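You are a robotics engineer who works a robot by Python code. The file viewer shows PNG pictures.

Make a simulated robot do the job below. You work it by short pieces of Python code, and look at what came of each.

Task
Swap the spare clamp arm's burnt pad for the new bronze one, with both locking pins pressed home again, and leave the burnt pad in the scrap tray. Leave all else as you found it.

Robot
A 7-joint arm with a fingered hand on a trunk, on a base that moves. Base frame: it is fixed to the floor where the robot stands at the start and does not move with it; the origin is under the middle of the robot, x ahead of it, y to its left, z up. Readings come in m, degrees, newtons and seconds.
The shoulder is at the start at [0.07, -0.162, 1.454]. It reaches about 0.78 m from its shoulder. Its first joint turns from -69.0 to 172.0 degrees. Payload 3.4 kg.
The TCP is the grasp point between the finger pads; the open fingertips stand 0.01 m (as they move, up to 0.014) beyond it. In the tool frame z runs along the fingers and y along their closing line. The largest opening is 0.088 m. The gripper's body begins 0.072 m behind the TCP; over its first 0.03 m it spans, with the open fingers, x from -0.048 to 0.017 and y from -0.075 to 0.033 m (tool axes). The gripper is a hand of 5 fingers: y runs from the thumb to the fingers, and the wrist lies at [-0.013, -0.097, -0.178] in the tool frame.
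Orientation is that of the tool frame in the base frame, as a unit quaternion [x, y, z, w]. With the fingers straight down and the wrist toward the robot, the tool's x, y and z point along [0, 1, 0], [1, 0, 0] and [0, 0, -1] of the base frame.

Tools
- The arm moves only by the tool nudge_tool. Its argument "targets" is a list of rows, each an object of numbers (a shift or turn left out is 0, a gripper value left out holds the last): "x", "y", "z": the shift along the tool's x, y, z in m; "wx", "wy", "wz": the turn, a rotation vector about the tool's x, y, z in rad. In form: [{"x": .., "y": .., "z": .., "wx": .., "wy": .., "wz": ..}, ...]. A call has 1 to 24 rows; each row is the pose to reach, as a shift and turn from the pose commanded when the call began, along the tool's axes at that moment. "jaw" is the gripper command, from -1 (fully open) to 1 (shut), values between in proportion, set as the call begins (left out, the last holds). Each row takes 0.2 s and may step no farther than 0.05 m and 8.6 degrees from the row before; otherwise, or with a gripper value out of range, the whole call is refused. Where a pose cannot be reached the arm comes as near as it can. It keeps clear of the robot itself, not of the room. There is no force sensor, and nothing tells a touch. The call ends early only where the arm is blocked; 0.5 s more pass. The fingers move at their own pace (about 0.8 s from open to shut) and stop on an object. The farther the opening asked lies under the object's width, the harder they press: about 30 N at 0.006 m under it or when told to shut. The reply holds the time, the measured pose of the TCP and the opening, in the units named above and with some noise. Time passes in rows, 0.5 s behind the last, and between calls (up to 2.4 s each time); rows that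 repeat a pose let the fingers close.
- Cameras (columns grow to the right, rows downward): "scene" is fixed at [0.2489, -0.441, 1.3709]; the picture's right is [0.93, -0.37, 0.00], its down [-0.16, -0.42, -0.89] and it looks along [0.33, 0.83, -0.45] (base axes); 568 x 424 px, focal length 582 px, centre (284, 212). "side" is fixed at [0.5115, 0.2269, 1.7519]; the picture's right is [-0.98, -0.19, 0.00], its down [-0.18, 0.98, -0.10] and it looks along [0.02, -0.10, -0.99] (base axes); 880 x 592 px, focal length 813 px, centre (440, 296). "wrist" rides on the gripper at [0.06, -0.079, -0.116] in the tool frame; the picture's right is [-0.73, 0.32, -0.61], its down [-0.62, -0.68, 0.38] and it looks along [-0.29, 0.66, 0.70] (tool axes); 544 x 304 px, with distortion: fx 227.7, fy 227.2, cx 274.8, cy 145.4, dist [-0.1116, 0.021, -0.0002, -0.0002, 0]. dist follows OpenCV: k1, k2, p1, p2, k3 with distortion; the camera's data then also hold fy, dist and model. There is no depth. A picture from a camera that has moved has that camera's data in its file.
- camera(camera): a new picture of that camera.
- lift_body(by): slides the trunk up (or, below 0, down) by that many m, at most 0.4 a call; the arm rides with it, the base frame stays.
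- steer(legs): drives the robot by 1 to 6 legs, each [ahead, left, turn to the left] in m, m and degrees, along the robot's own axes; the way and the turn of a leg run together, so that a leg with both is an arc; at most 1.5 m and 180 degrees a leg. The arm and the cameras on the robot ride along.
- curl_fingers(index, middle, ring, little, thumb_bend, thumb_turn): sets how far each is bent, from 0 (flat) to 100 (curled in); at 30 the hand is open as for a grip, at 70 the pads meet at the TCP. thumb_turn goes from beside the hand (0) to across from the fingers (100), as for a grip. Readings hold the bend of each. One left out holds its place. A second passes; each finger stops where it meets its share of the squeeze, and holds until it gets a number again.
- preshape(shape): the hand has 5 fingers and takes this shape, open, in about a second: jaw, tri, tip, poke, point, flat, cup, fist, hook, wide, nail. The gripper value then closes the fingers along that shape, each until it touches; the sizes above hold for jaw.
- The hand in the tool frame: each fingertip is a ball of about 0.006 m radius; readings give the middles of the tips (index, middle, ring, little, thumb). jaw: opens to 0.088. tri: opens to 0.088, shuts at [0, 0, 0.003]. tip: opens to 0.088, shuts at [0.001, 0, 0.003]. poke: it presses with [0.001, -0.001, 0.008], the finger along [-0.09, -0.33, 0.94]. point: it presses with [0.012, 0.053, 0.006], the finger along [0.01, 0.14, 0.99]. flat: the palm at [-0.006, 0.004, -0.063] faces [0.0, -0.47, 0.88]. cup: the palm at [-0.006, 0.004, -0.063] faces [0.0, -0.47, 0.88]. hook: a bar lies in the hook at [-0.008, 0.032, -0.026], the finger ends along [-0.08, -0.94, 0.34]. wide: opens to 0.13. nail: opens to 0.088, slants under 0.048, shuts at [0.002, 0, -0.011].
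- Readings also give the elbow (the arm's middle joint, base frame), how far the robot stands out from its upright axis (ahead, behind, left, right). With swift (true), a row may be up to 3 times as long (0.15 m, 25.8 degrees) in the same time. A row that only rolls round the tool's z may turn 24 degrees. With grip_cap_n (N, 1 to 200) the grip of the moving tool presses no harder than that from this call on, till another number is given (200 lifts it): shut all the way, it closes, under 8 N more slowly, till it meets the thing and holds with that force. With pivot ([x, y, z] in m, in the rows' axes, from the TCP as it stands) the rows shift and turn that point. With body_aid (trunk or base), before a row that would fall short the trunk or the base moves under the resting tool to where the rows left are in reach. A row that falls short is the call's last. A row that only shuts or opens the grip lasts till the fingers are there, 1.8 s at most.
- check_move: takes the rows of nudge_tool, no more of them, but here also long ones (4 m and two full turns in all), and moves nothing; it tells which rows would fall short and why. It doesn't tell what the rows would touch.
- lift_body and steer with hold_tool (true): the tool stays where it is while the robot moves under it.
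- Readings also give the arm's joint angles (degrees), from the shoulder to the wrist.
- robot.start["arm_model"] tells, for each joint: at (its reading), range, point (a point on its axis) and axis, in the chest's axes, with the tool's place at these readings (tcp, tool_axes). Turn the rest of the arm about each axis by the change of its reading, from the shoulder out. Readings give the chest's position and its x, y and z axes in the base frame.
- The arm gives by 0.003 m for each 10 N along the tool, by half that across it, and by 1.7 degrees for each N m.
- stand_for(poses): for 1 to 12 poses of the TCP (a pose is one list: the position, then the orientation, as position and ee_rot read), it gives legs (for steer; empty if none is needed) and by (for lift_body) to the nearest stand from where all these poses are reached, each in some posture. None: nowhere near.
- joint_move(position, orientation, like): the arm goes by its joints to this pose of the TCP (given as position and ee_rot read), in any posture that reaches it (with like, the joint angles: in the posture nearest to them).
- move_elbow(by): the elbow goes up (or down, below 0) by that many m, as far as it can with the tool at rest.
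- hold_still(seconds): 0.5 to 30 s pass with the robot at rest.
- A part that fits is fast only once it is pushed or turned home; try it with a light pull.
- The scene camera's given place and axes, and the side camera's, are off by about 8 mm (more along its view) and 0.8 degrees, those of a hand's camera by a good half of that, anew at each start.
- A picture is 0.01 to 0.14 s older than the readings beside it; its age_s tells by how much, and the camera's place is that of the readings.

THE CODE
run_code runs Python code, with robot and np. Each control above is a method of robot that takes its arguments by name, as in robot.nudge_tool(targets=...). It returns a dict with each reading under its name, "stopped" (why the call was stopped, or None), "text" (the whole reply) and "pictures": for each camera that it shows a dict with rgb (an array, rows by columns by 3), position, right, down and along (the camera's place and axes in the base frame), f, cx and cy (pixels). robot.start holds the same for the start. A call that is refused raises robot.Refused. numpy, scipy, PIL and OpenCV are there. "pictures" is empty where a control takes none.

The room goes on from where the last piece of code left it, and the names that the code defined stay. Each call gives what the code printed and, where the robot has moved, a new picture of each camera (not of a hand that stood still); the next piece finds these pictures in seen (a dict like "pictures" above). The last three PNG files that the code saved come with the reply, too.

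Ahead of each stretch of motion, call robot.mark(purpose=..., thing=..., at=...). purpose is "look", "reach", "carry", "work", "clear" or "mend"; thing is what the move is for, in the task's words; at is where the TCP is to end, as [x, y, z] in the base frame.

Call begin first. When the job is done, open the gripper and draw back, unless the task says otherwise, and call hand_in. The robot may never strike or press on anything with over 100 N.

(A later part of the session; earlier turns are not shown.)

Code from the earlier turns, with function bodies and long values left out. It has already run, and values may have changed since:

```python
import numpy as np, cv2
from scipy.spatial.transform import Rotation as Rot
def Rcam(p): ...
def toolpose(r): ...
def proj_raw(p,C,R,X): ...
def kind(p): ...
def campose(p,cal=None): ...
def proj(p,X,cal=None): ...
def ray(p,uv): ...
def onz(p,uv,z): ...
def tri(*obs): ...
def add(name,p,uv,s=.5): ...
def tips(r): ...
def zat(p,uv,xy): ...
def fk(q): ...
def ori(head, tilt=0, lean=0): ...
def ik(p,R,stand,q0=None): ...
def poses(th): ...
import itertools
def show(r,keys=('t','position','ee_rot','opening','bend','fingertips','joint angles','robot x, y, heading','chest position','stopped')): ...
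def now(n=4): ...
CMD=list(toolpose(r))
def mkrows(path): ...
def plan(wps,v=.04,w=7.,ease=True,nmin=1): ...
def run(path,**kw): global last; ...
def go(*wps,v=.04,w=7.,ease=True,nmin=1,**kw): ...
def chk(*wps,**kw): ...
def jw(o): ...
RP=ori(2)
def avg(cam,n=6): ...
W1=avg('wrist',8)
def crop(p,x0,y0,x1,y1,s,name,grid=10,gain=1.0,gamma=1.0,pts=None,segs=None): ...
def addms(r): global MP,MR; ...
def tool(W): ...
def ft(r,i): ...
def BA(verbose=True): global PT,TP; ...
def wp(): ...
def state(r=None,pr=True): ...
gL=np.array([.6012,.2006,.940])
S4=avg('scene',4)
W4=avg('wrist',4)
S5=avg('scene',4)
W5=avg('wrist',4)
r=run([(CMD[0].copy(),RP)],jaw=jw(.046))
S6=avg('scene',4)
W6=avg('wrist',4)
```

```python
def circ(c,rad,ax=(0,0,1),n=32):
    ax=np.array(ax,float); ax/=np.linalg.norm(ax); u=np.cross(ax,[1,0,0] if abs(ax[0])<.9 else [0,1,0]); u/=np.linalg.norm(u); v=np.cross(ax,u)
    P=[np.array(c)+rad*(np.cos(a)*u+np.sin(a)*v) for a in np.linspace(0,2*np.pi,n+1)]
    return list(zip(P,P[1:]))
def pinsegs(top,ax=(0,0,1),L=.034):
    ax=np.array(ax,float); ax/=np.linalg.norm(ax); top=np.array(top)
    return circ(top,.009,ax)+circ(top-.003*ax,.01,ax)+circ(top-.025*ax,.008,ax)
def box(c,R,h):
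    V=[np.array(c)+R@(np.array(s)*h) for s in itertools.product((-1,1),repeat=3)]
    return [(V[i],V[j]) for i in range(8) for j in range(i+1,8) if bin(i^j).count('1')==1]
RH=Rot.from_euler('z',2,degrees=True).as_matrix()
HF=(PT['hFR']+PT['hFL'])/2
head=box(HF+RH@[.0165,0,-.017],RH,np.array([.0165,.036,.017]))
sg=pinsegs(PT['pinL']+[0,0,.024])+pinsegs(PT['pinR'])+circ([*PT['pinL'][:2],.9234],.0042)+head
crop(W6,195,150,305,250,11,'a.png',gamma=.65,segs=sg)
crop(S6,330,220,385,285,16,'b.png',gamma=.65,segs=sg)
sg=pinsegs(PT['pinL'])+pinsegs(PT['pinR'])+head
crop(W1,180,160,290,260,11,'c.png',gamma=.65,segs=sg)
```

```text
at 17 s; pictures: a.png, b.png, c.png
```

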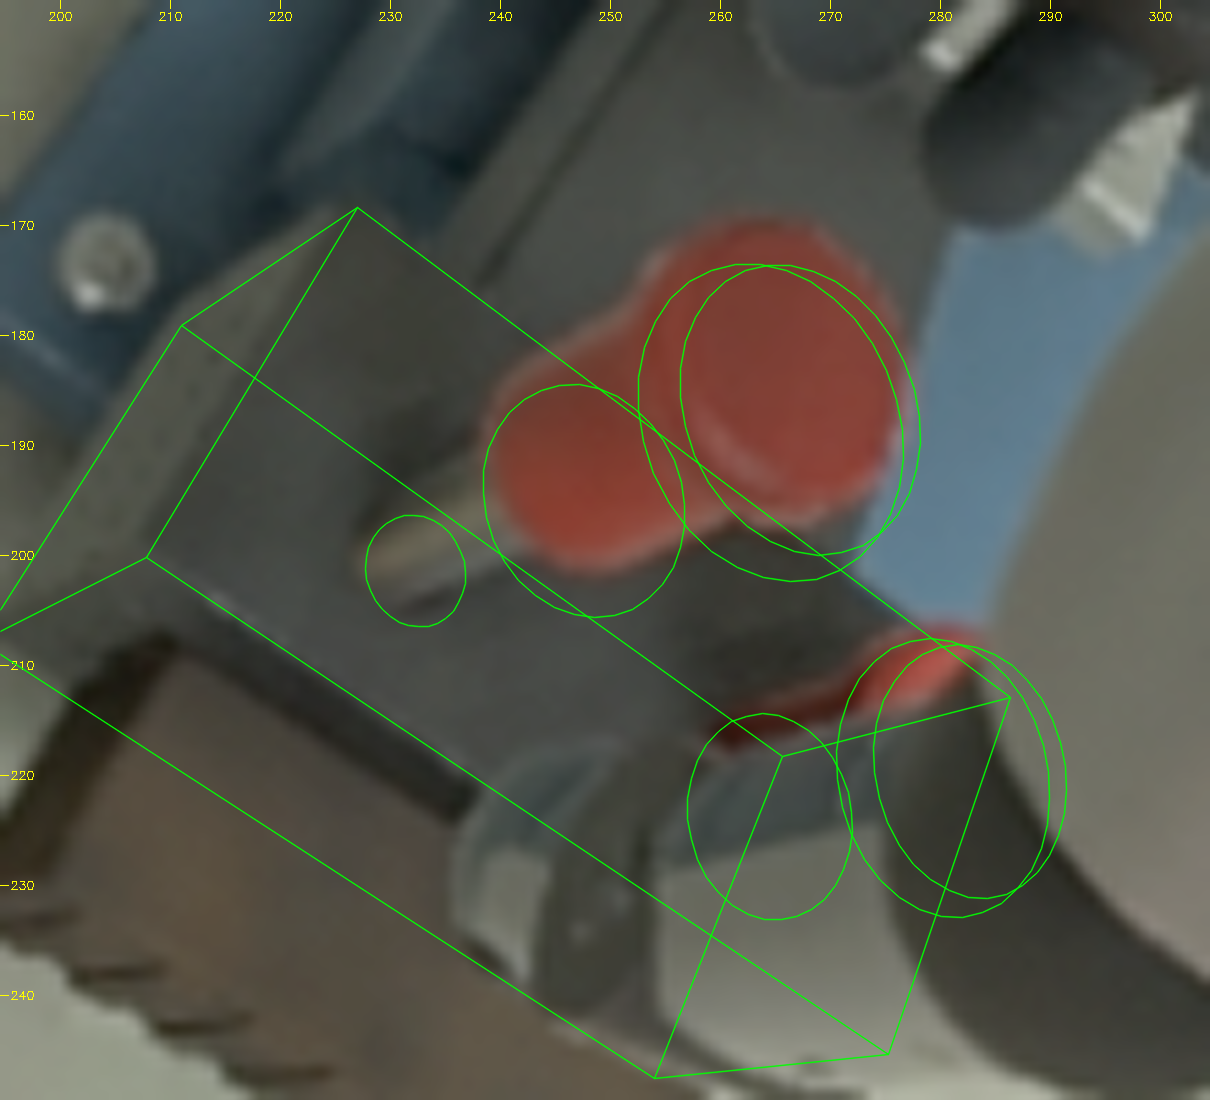

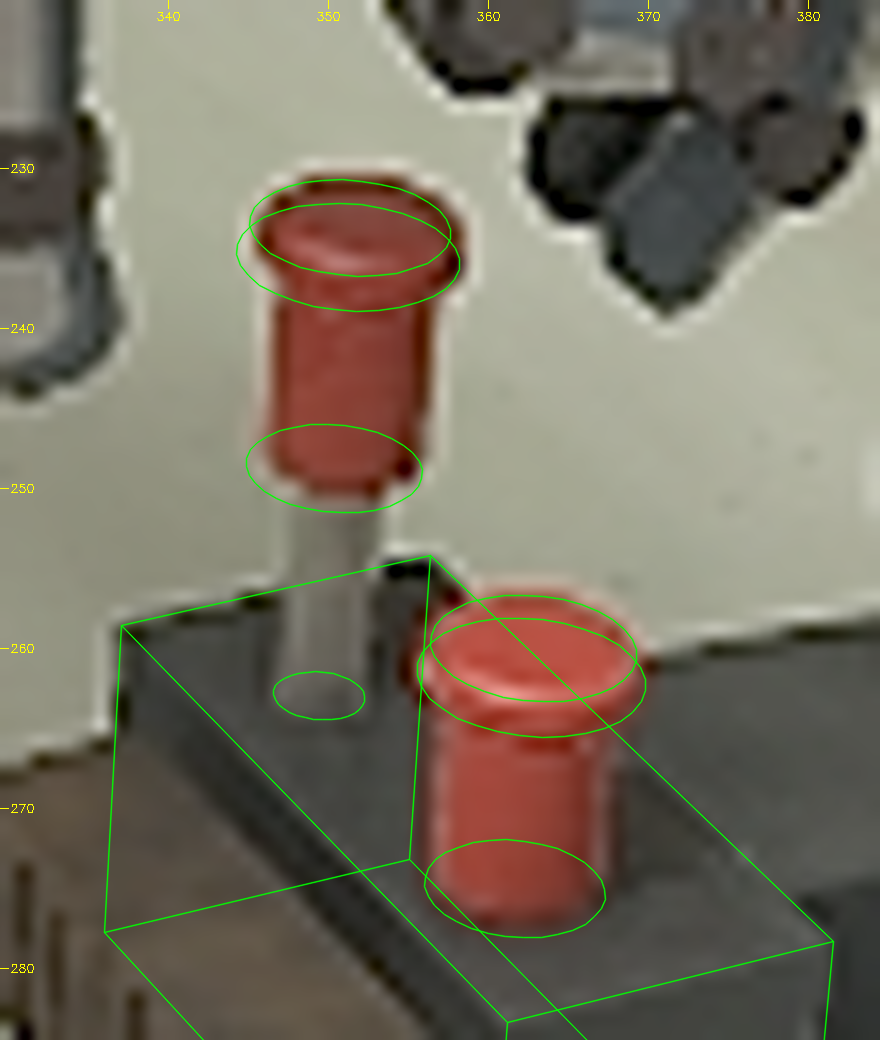

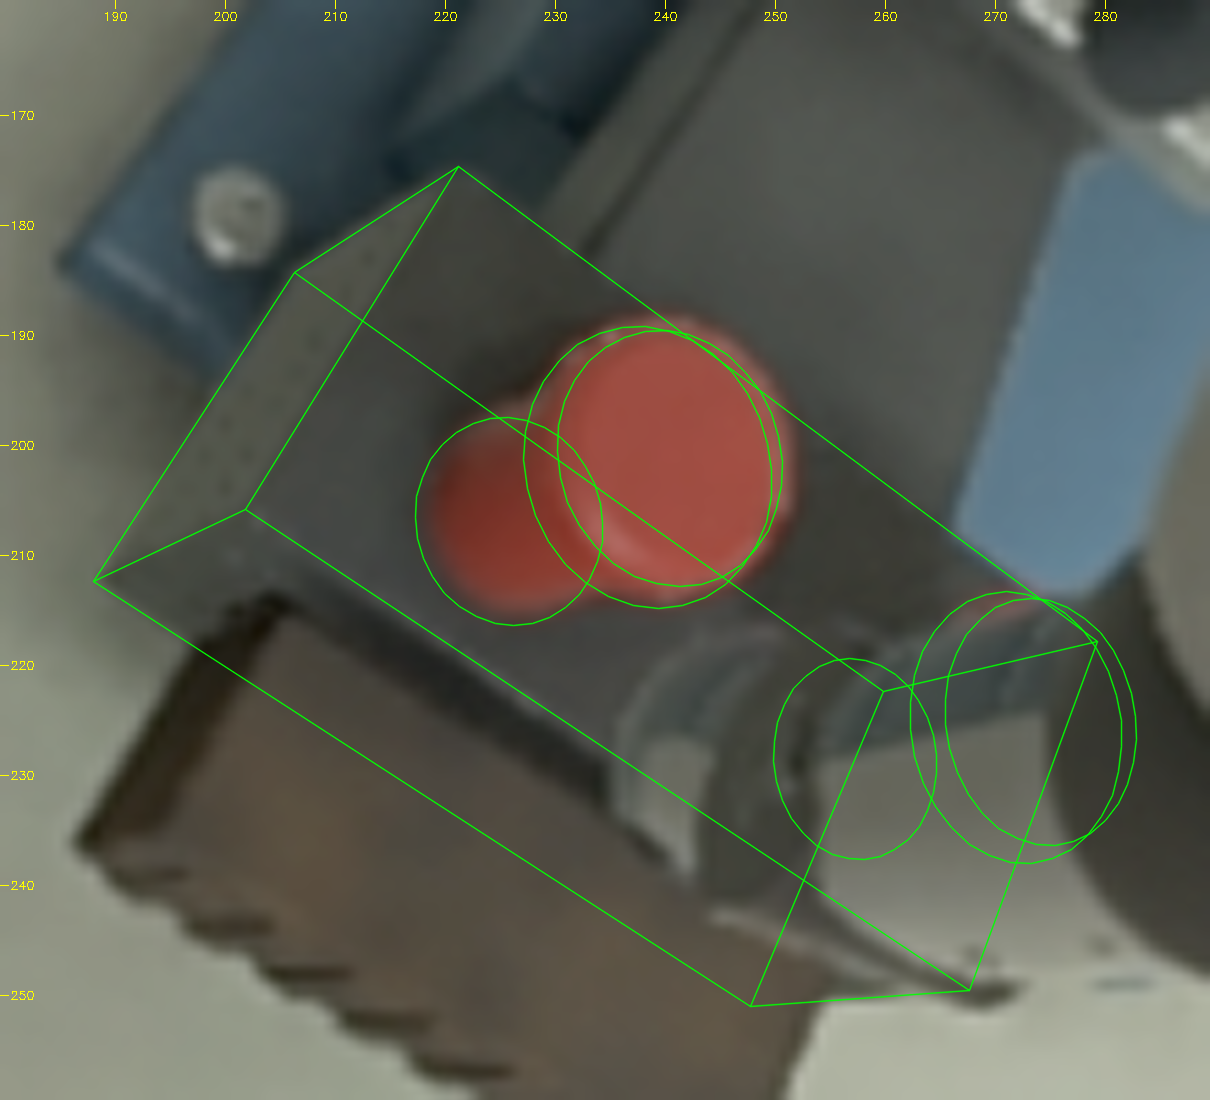

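```python
gR=np.array([.6025,.1649,.9405])
robot.mark(purpose='reach',thing='right locking pin',at=list(gR))
r=go((gR+[0,.012,.026],RP),(gR+[0,0,.012],RP),(gR,RP),v=.014); state(); addms(r)
r=run([(gR,RP)],jaw=jw(.009),grip_cap_n=12); state(); addms(r); print(r['fingertips'],r['bend'])
S7=avg('scene',4);W7=avg('wrist',4); r7=r
crop(S7,315,205,405,295,12,'a.png',gamma=.65)
crop(W7,195,120,325,260,8,'b.png',gamma=.65)
```

```text
t 18.3 pos [0.602  0.1632 0.9386] err mm [-0.5 -1.7 -1.9] rot err [-0.1  0.1 -0.2] open 0.0459 stopped None q [-4.5, 41.8, -22.0, 92.0, 21.1, -38.3, 27.0]
true [0.6028 0.1644 0.9396] off cmd mm [ 0.3 -0.5 -0.9] deg [-0.18  0.07 -0.11]
t 19.8 pos [0.6022 0.1632 0.9389] err mm [-0.3 -1.7 -1.6] rot err [-0.1 -0.1 -0.2] open 0.0093 stopped None q [-4.5, 41.8, -21.9, 92.0, 21.0, -38.4, 27.1]
true [0.603  0.1645 0.9399] off cmd mm [ 0.5 -0.4 -0.6] deg [-0.17 -0.   -0.12]
[[0.0078, 0.0105, 0.0043], [-0.0065, 0.0088, 0.0034], [-0.0212, -0.0063, -0.05], [-0.0296, -0.0074, -0.0552], [0.0002, -0.0111, 0.0015]] [66.0, 68.0, 98.0, 99.0, 65.0, 100.0]
at 20 s; pictures: scene, wrist, side, a.png, b.png
```

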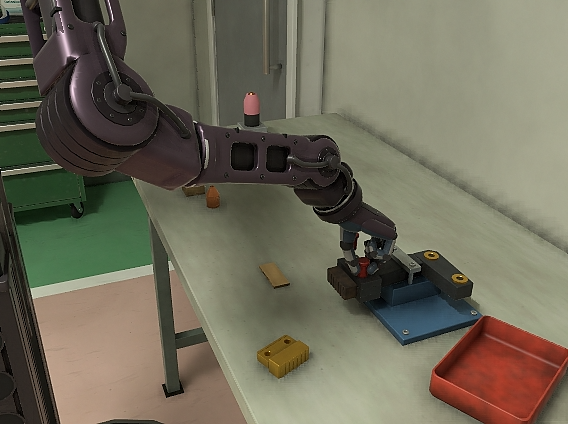

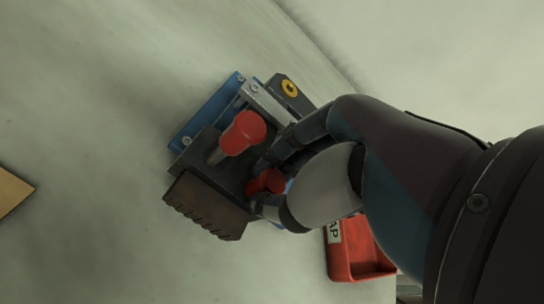

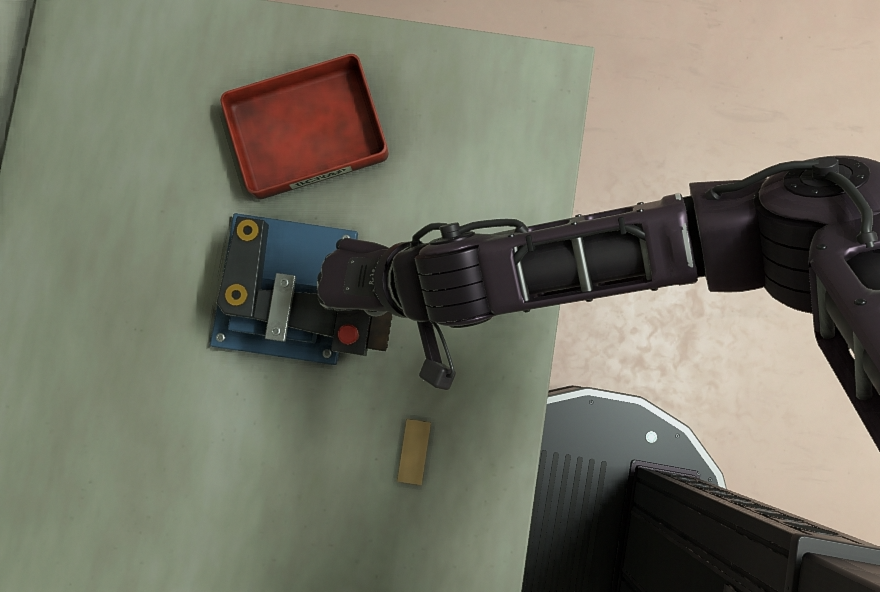

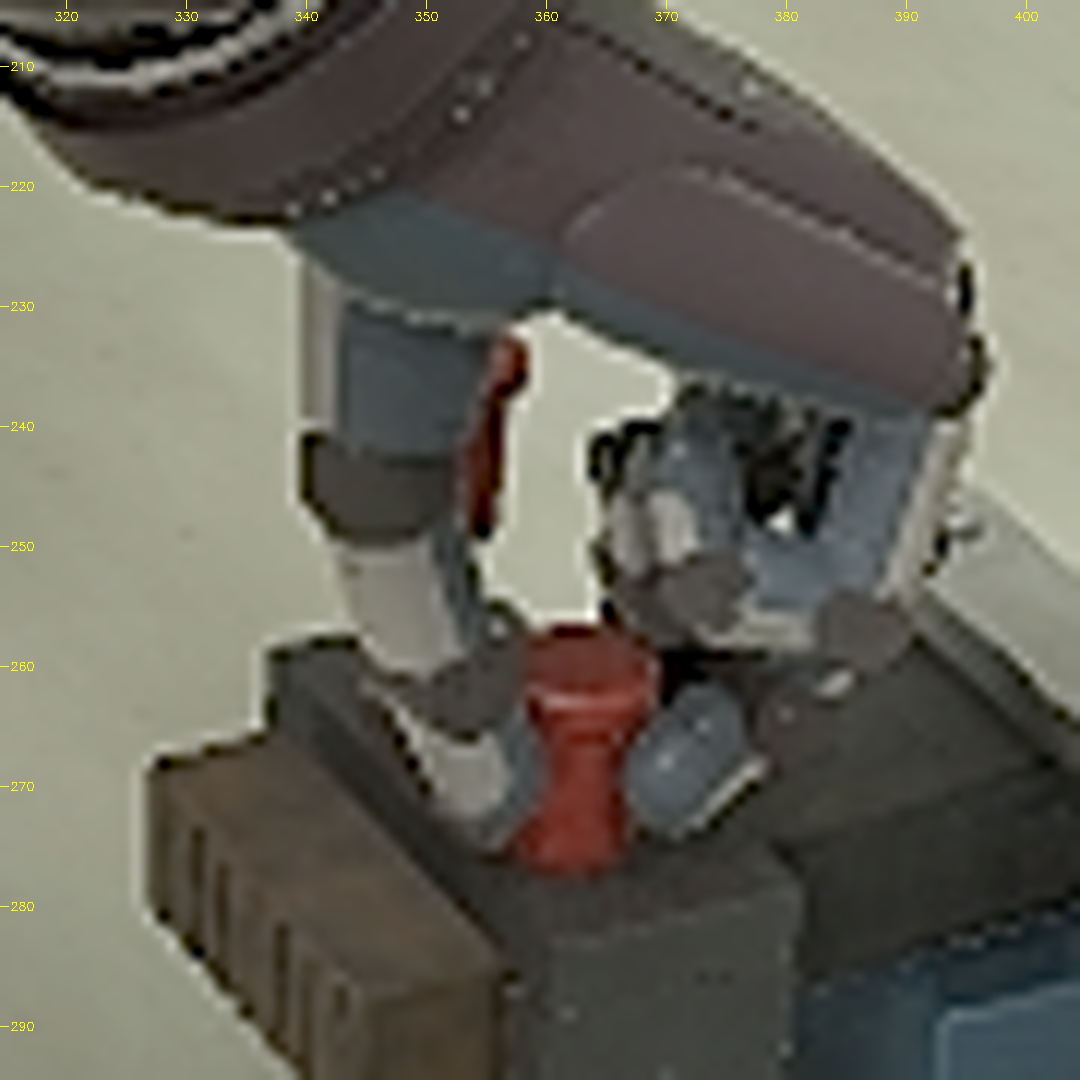

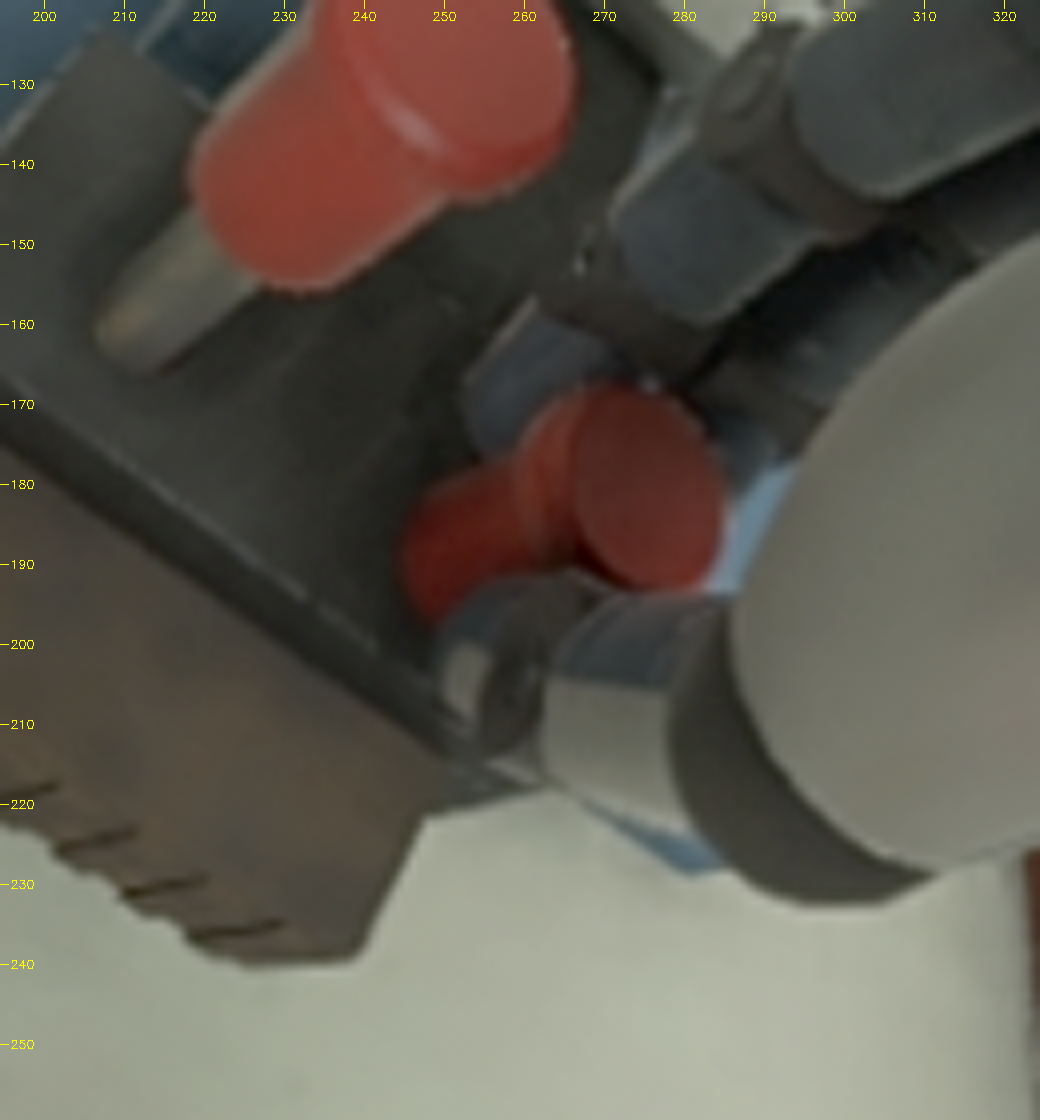

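```python
robot.mark(purpose='work',thing='right locking pin',at=list(gR+[0,0,.030]))
r=go((gR+[0,0,.030],RP),v=.005); state(); addms(r); print(r['fingertips'],r['bend'])
S8=avg('scene',4);W8=avg('wrist',4); r8=r
ax=[PT['pinR']+[0,0,k*.01] for k in range(4)]
crop(S8,315,205,405,295,12,'a.png',gamma=.65,pts=ax)
crop(W8,195,120,325,260,8,'b.png',gamma=.65,pts=ax)
```

```text
t 21.9 pos [0.601  0.1648 0.9712] err mm [-1.5 -0.1  0.7] rot err [-0.1 -0.1 -0.2] open 0.0089 stopped None q [-6.0, 44.8, -19.8, 99.5, 22.1, -43.6, 29.0]
true [0.6006 0.1645 0.9719] off cmd mm [-1.9 -0.4  1.4] deg [-0.08  0.03 -0.22]
[[0.0078, 0.0105, 0.0043], [-0.0079, 0.008, 0.0035], [-0.0211, -0.0048, -0.0493], [-0.0295, -0.006, -0.0557], [-0.0003, -0.0117, 0.0019]] [65.0, 68.0, 98.0, 99.0, 65.0, 100.0]
at 22 s; pictures: scene, wrist, side, a.png, b.png
```

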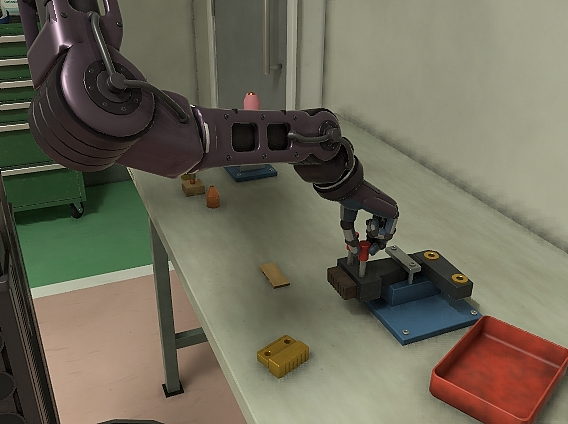

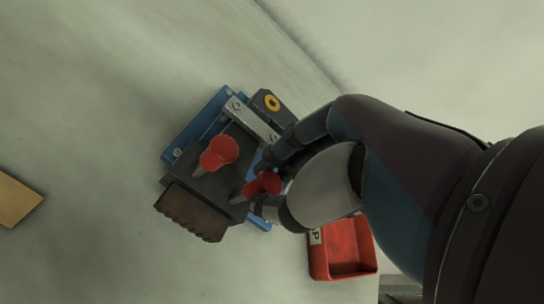

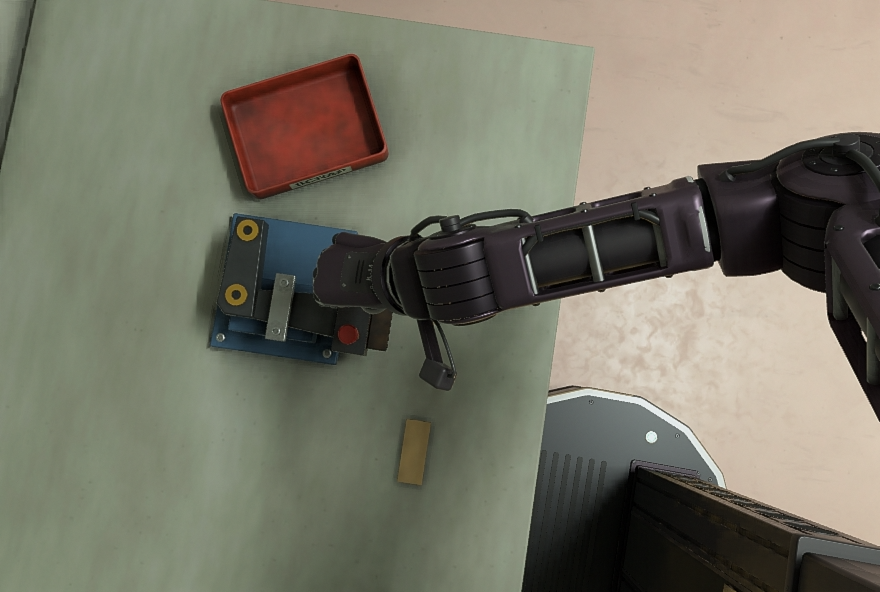

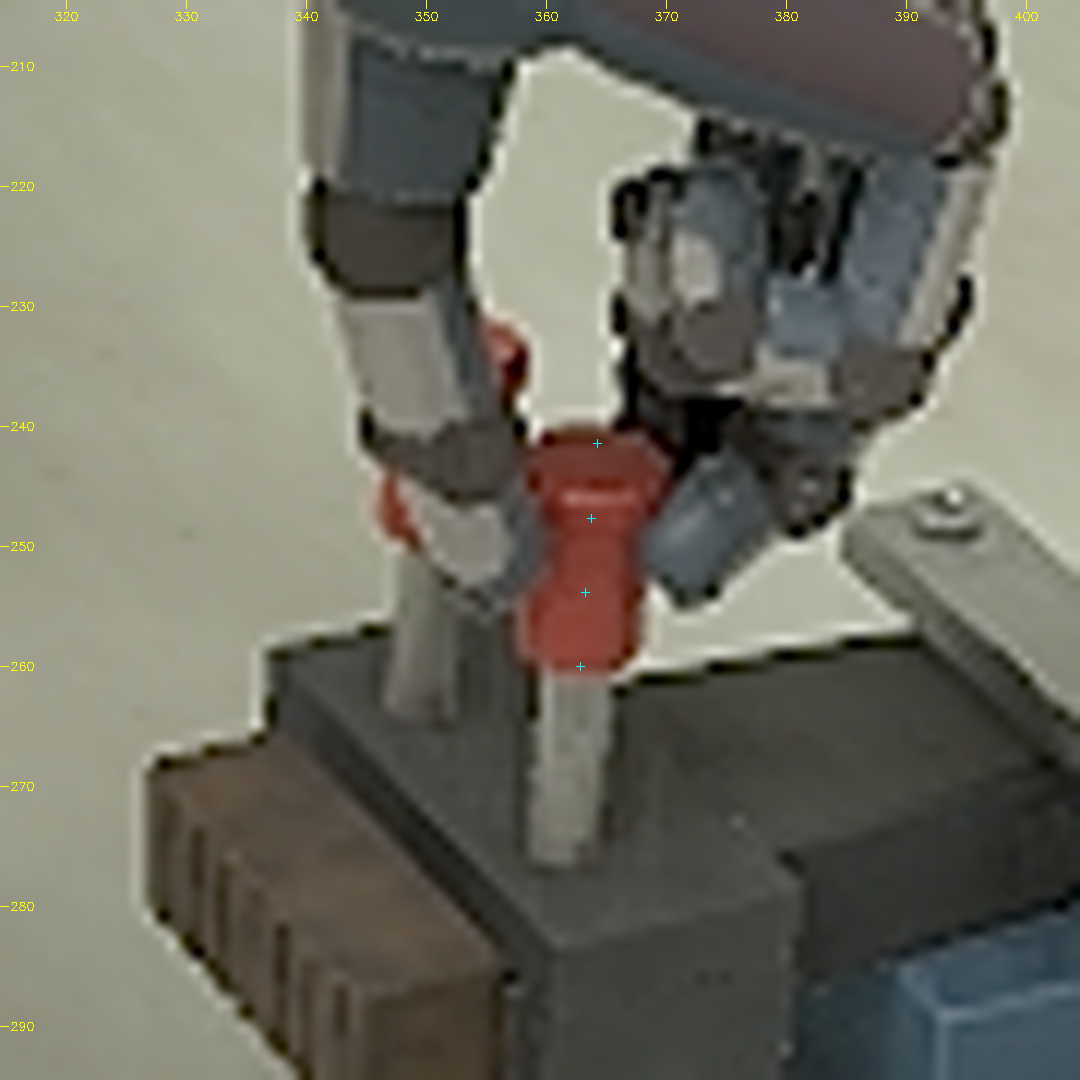

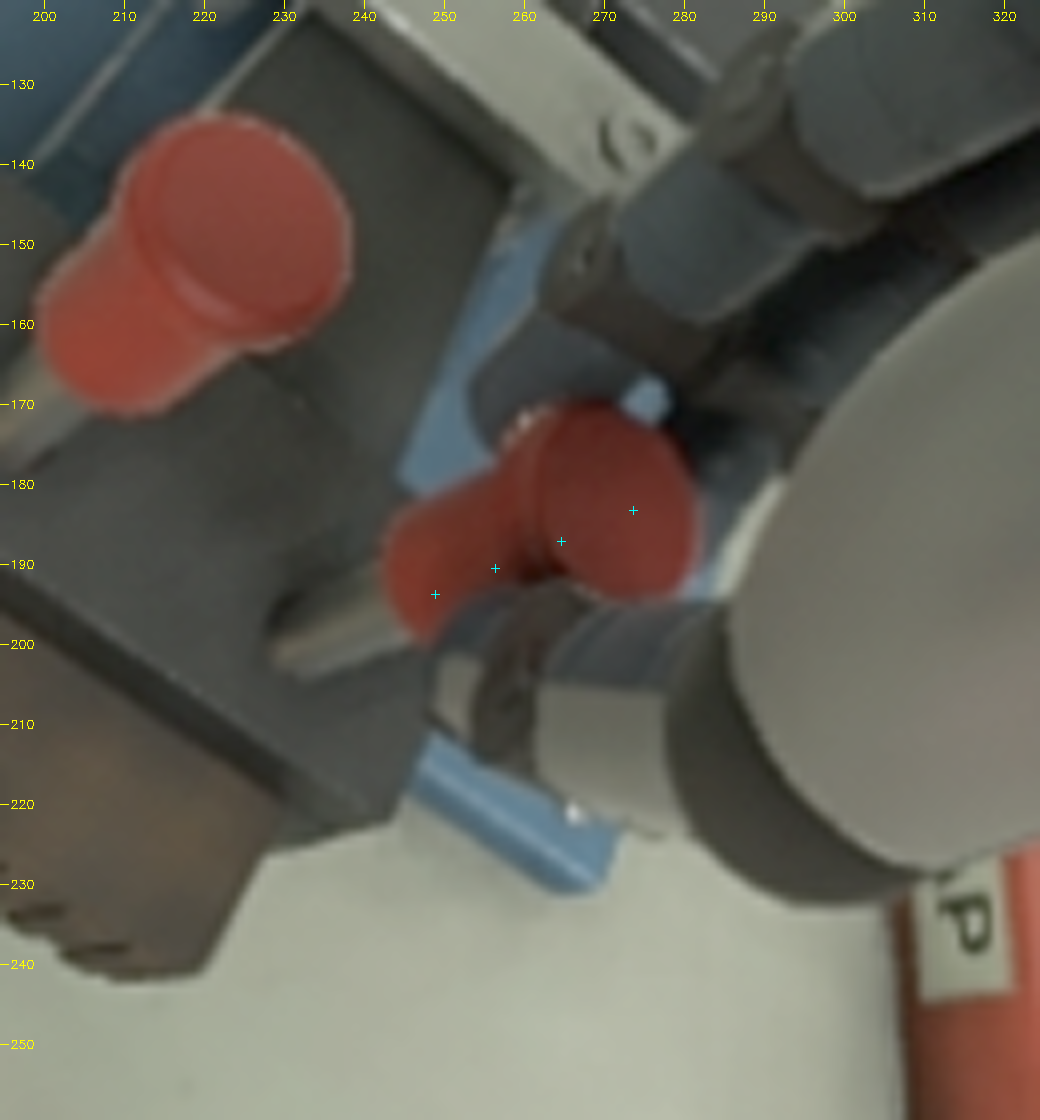

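```python
robot.mark(purpose='clear',thing='right locking pin',at=list(CMD[0]))
r=run([(CMD[0].copy(),RP)],jaw=jw(.046)); state(); addms(r); print(r['fingertips'],r['bend'])
S9=avg('scene',4);W9=avg('wrist',4); r9=r
sg=pinsegs(PT['pinR']+[0,0,.024])
crop(S9,315,205,405,295,12,'a.png',gamma=.65,pts=ax)
crop(W9,180,120,310,260,8,'b.png',gamma=.65,segs=sg)
```

```text
t 23.3 pos [0.6007 0.1649 0.9712] err mm [-1.8  0.   0.7] rot err [-0.2 -0.  -0.2] open 0.0461 stopped None q [-6.0, 44.8, -19.9, 99.5, 22.1, -43.6, 29.0]
true [0.6004 0.1647 0.9719] off cmd mm [-2.1 -0.2  1.4] deg [-0.1   0.05 -0.21]
[[0.0068, 0.0293, 0.0038], [-0.008, 0.0289, 0.0032], [-0.0214, -0.0065, -0.0478], [-0.0309, -0.0062, -0.0529], [0.0003, -0.0301, 0.002]] [49.0, 49.0, 96.0, 97.0, 49.0, 100.0]
at 23 s; pictures: scene, wrist, side, a.png, b.png
```

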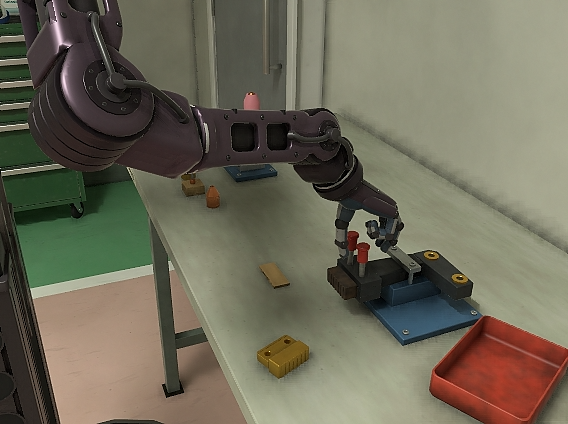

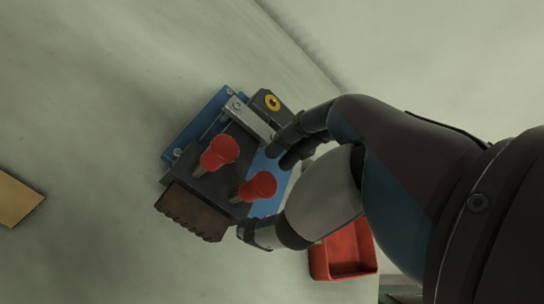

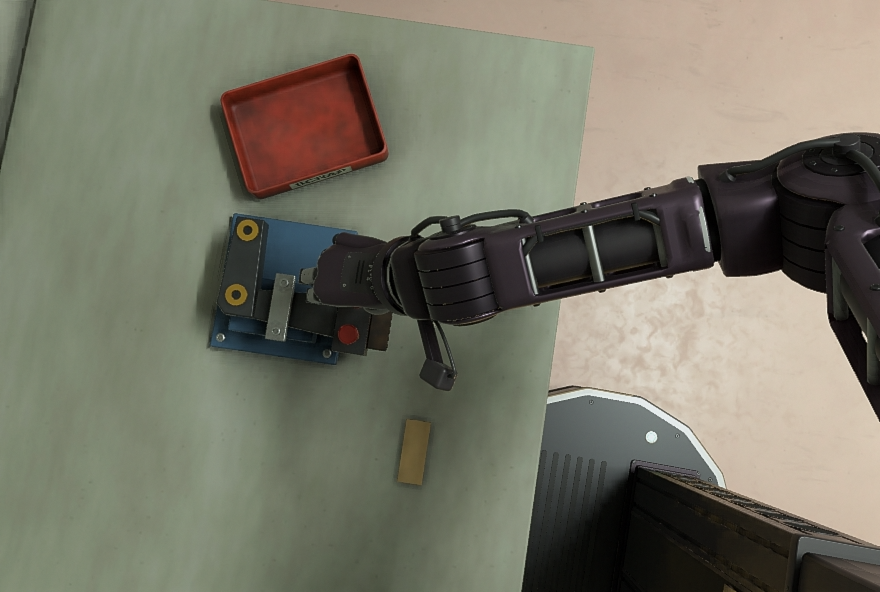

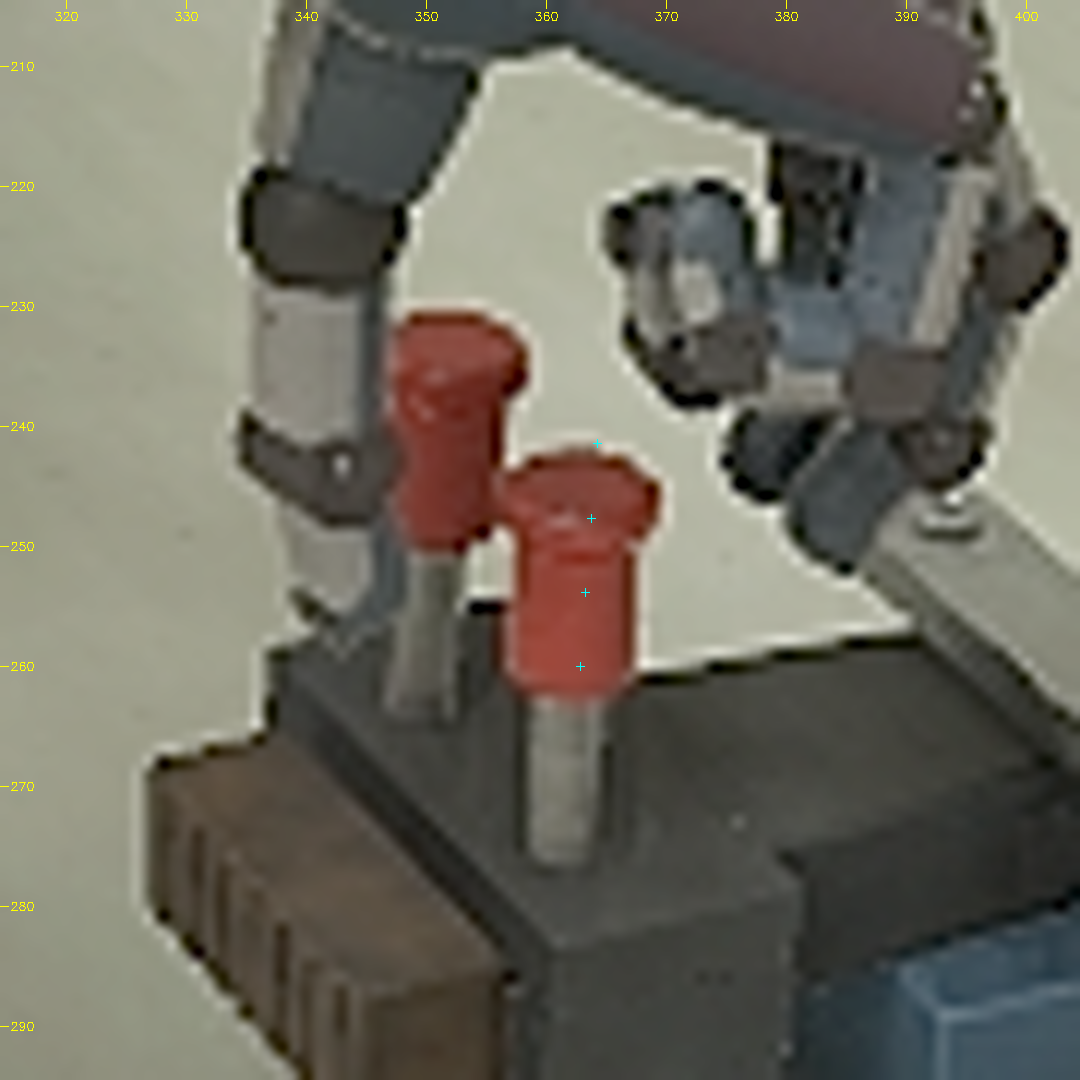

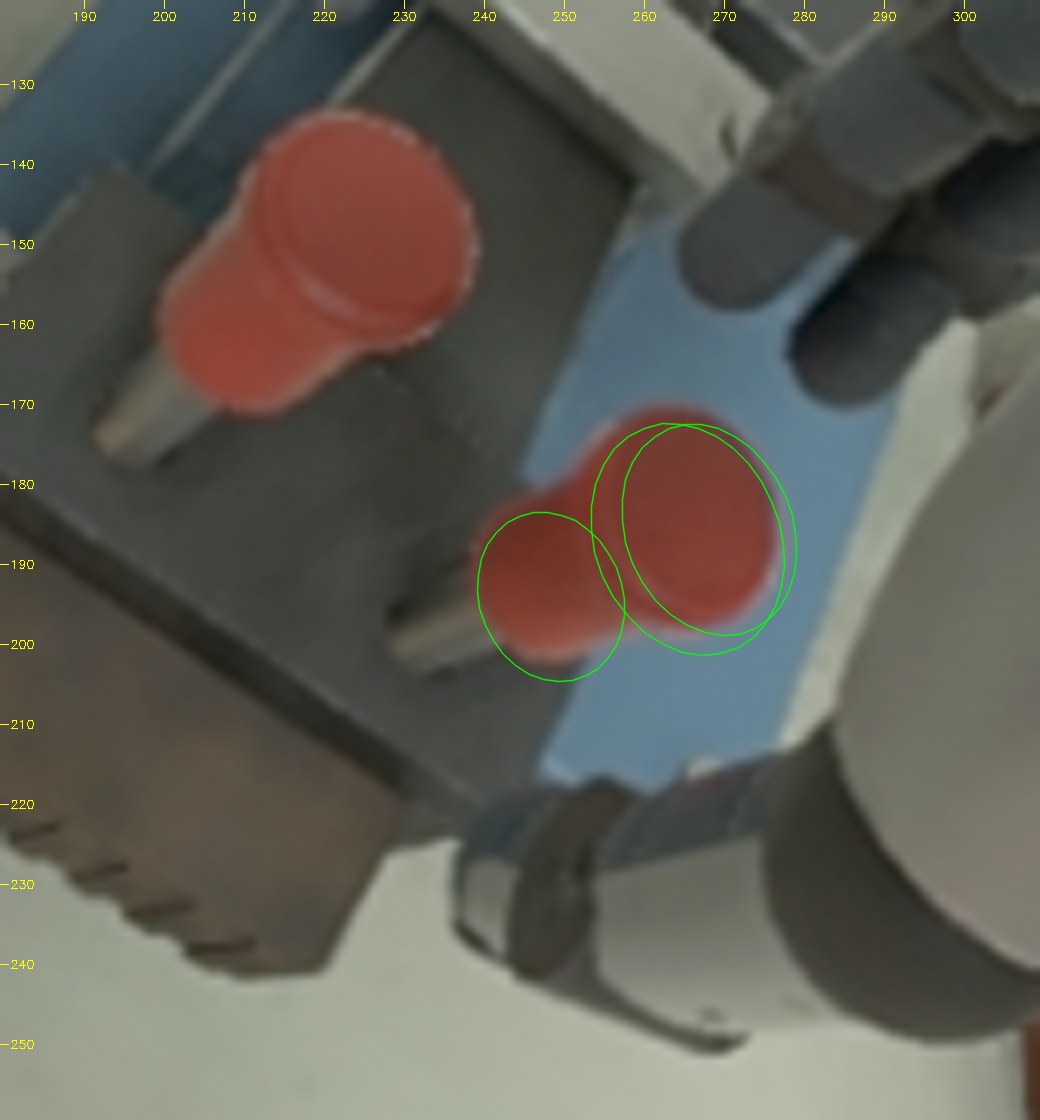

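```python
RG=ori(-88,25)
gB=np.array([.5798,.1821,.9075])-.003*RG[:,2]
hov=gB-.05*RG[:,2]
wps=[([.598,.163,.997],ori(0)),([.565,.168,1.003],ori(-35,8)),([.548,.178,.985],ori(-70,19)),(hov,RG)]
path=plan(wps,v=.025,w=7.5); print(len(path))
print(robot.check_move(targets=mkrows(path))['text'])
for p,R in path: print(np.round(p,3),np.round((p+np.array(last['fingertips'])@R.T)[[0,1,4]],3).tolist())
```

```text
16
every row is in reach
fingertips at the last pose, as now bent (base frame): [[0.565, 0.152, 0.955], [0.552, 0.151, 0.949], [0.518, 0.185, 0.989], [0.506, 0.186, 0.99], [0.557, 0.21, 0.953]]
[0.601 0.164 0.983] [[0.63, 0.171, 0.98], [0.63, 0.157, 0.98], [0.571, 0.164, 0.981]]
[0.597 0.163 0.997] [[0.627, 0.169, 0.994], [0.626, 0.155, 0.994], [0.567, 0.164, 0.995]]
[0.592 0.163 1.   ] [[0.622, 0.166, 0.996], [0.619, 0.152, 0.996], [0.562, 0.168, 0.997]]
[0.585 0.164 1.001] [[0.615, 0.164, 0.998], [0.611, 0.149, 0.998], [0.556, 0.172, 0.999]]
[0.577 0.165 1.002] [[0.607, 0.161, 0.999], [0.602, 0.148, 0.999], [0.55, 0.177, 1.0]]
[0.571 0.167 1.003] [[0.6, 0.159, 1.0], [0.593, 0.146, 0.999], [0.544, 0.181, 1.001]]
[0.565 0.168 1.003] [[0.593, 0.157, 1.0], [0.585, 0.145, 0.999], [0.541, 0.185, 1.001]]
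[0.561 0.169 1.002] [[0.588, 0.156, 1.0], [0.578, 0.145, 0.998], [0.539, 0.19, 1.0]]
[0.556 0.171 1.   ] [[0.582, 0.155, 0.998], [0.571, 0.145, 0.996], [0.537, 0.194, 0.998]]
[0.553 0.174 0.996] [[0.576, 0.154, 0.995], [0.564, 0.146, 0.992], [0.536, 0.198, 0.994]]
[0.55  0.176 0.992] [[0.571, 0.154, 0.991], [0.558, 0.147, 0.987], [0.536, 0.202, 0.99]]
[0.548 0.177 0.987] [[0.566, 0.153, 0.986], [0.553, 0.148, 0.981], [0.538, 0.206, 0.985]]
[0.549 0.179 0.98 ] [[0.564, 0.153, 0.979], [0.55, 0.149, 0.975], [0.541, 0.208, 0.979]]
[0.552 0.18  0.97 ] [[0.564, 0.152, 0.969], [0.55, 0.151, 0.964], [0.548, 0.21, 0.968]]
[0.555 0.181 0.96 ] [[0.565, 0.152, 0.96], [0.552, 0.152, 0.954], [0.554, 0.211, 0.958]]
[0.557 0.181 0.956] [[0.566, 0.152, 0.955], [0.553, 0.152, 0.949], [0.557, 0.211, 0.954]]
at 23 s; pictures: scene, wrist, side
```

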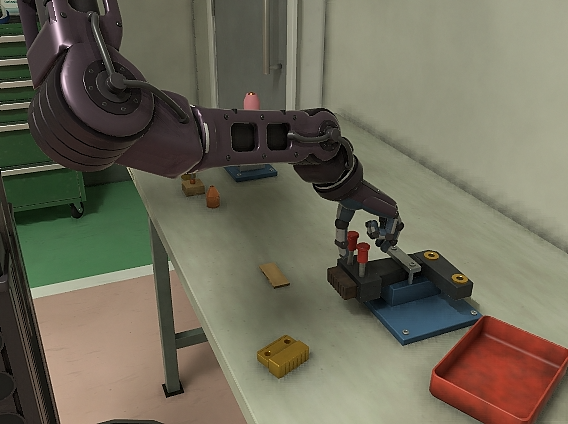

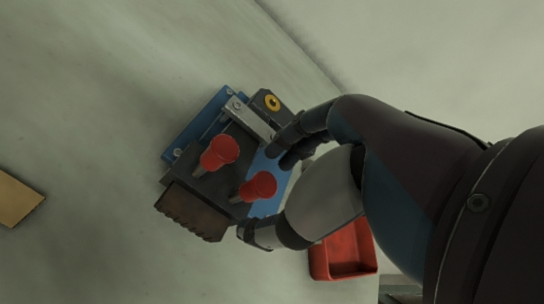

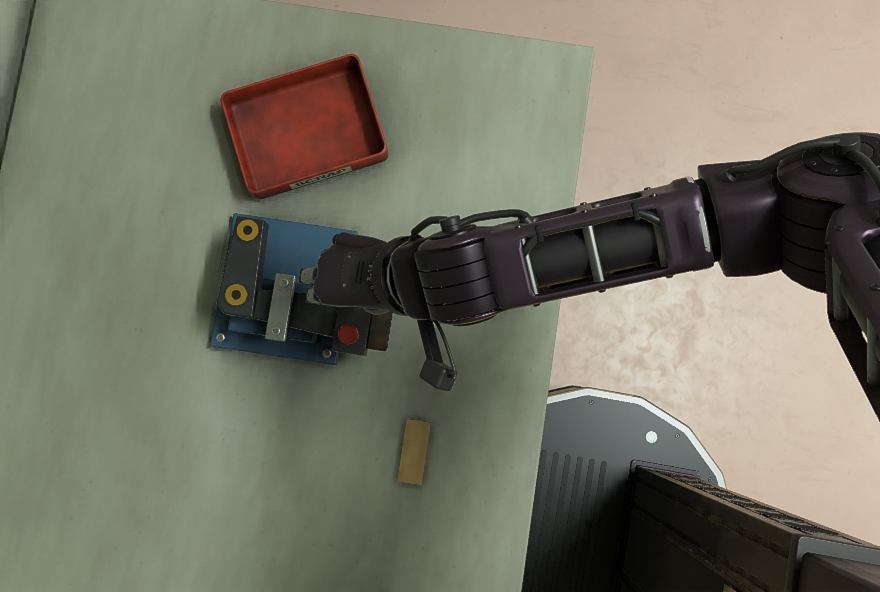

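```python
robot.mark(purpose='reach',thing='burnt pad',at=list(gB))
r=run(path); state(); addms(r)
r=robot.preshape(shape='tip'); last=r; show(r); state(); addms(r)
S10=avg('scene',4);W10=avg('wrist',4);D10=avg('side',4); r10=r
PADC=np.array([.5801,.1821,.9060])
def padsegs(c,R): # c: centre of the pad's head, R: x along the tongue
    return box(c,R,np.array([.010,.0272,.010]))+box(c+R@[.0215,0,0],R,np.array([.0115,.0272,.006]))
sg=box(PADC,RH,np.array([.010,.0272,.010]))+head
crop(S10,290,195,410,315,9,'a.png',gamma=.65,pts=tips(r))
crop(W10,150,100,330,280,6,'b.png',gamma=.65,segs=sg,pts=tips(r))
crop(D10,315,270,445,400,8,'c.png',gamma=.65,segs=sg,pts=tips(r))
```

```text
t 27.6 pos [0.5577 0.1781 0.9543] err mm [ 0.3 -3.2 -1.2] rot err [-0.1 -0.2 -0. ] open 0.0466 stopped None q [-15.0, -0.1, 2.8, 102.9, -38.5, -65.9, 103.7]
true [0.5559 0.1786 0.9553] off cmd mm [-1.5 -2.7 -0.2] deg [ 0.09 -0.29 -0.08]
t : 28.5
position : [0.5577, 0.1782, 0.9544]
ee_rot : [0.976, 0.017, 0.218, -0.003]
opening : 0.0873
bend : [30.0, 92.0, 95.0, 97.0, 30.0, 97.0]
fingertips : [[0.0006, 0.0501, 0.0021], [-0.0078, -0.003, -0.0376], [-0.0209, -0.0049, -0.0469], [-0.0308, -0.0073, -0.0517], [-0.0001, -0.0502, 0.0008]]
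joint angles : [-15.0, -0.1, 2.8, 102.9, -38.5, -65.9, 103.7]
robot x, y, heading : [0.1867, 0.4483, 0.4]
chest position : [0.1884, 0.4448, 1.4543]
stopped : None
true [0.5559 0.1786 0.9554] off cmd mm [-1.5 -2.7 -0.1] deg [ 0.08 -0.28 -0.06]
at 29 s; pictures: scene, wrist, side, a.png, b.png, c.png
```

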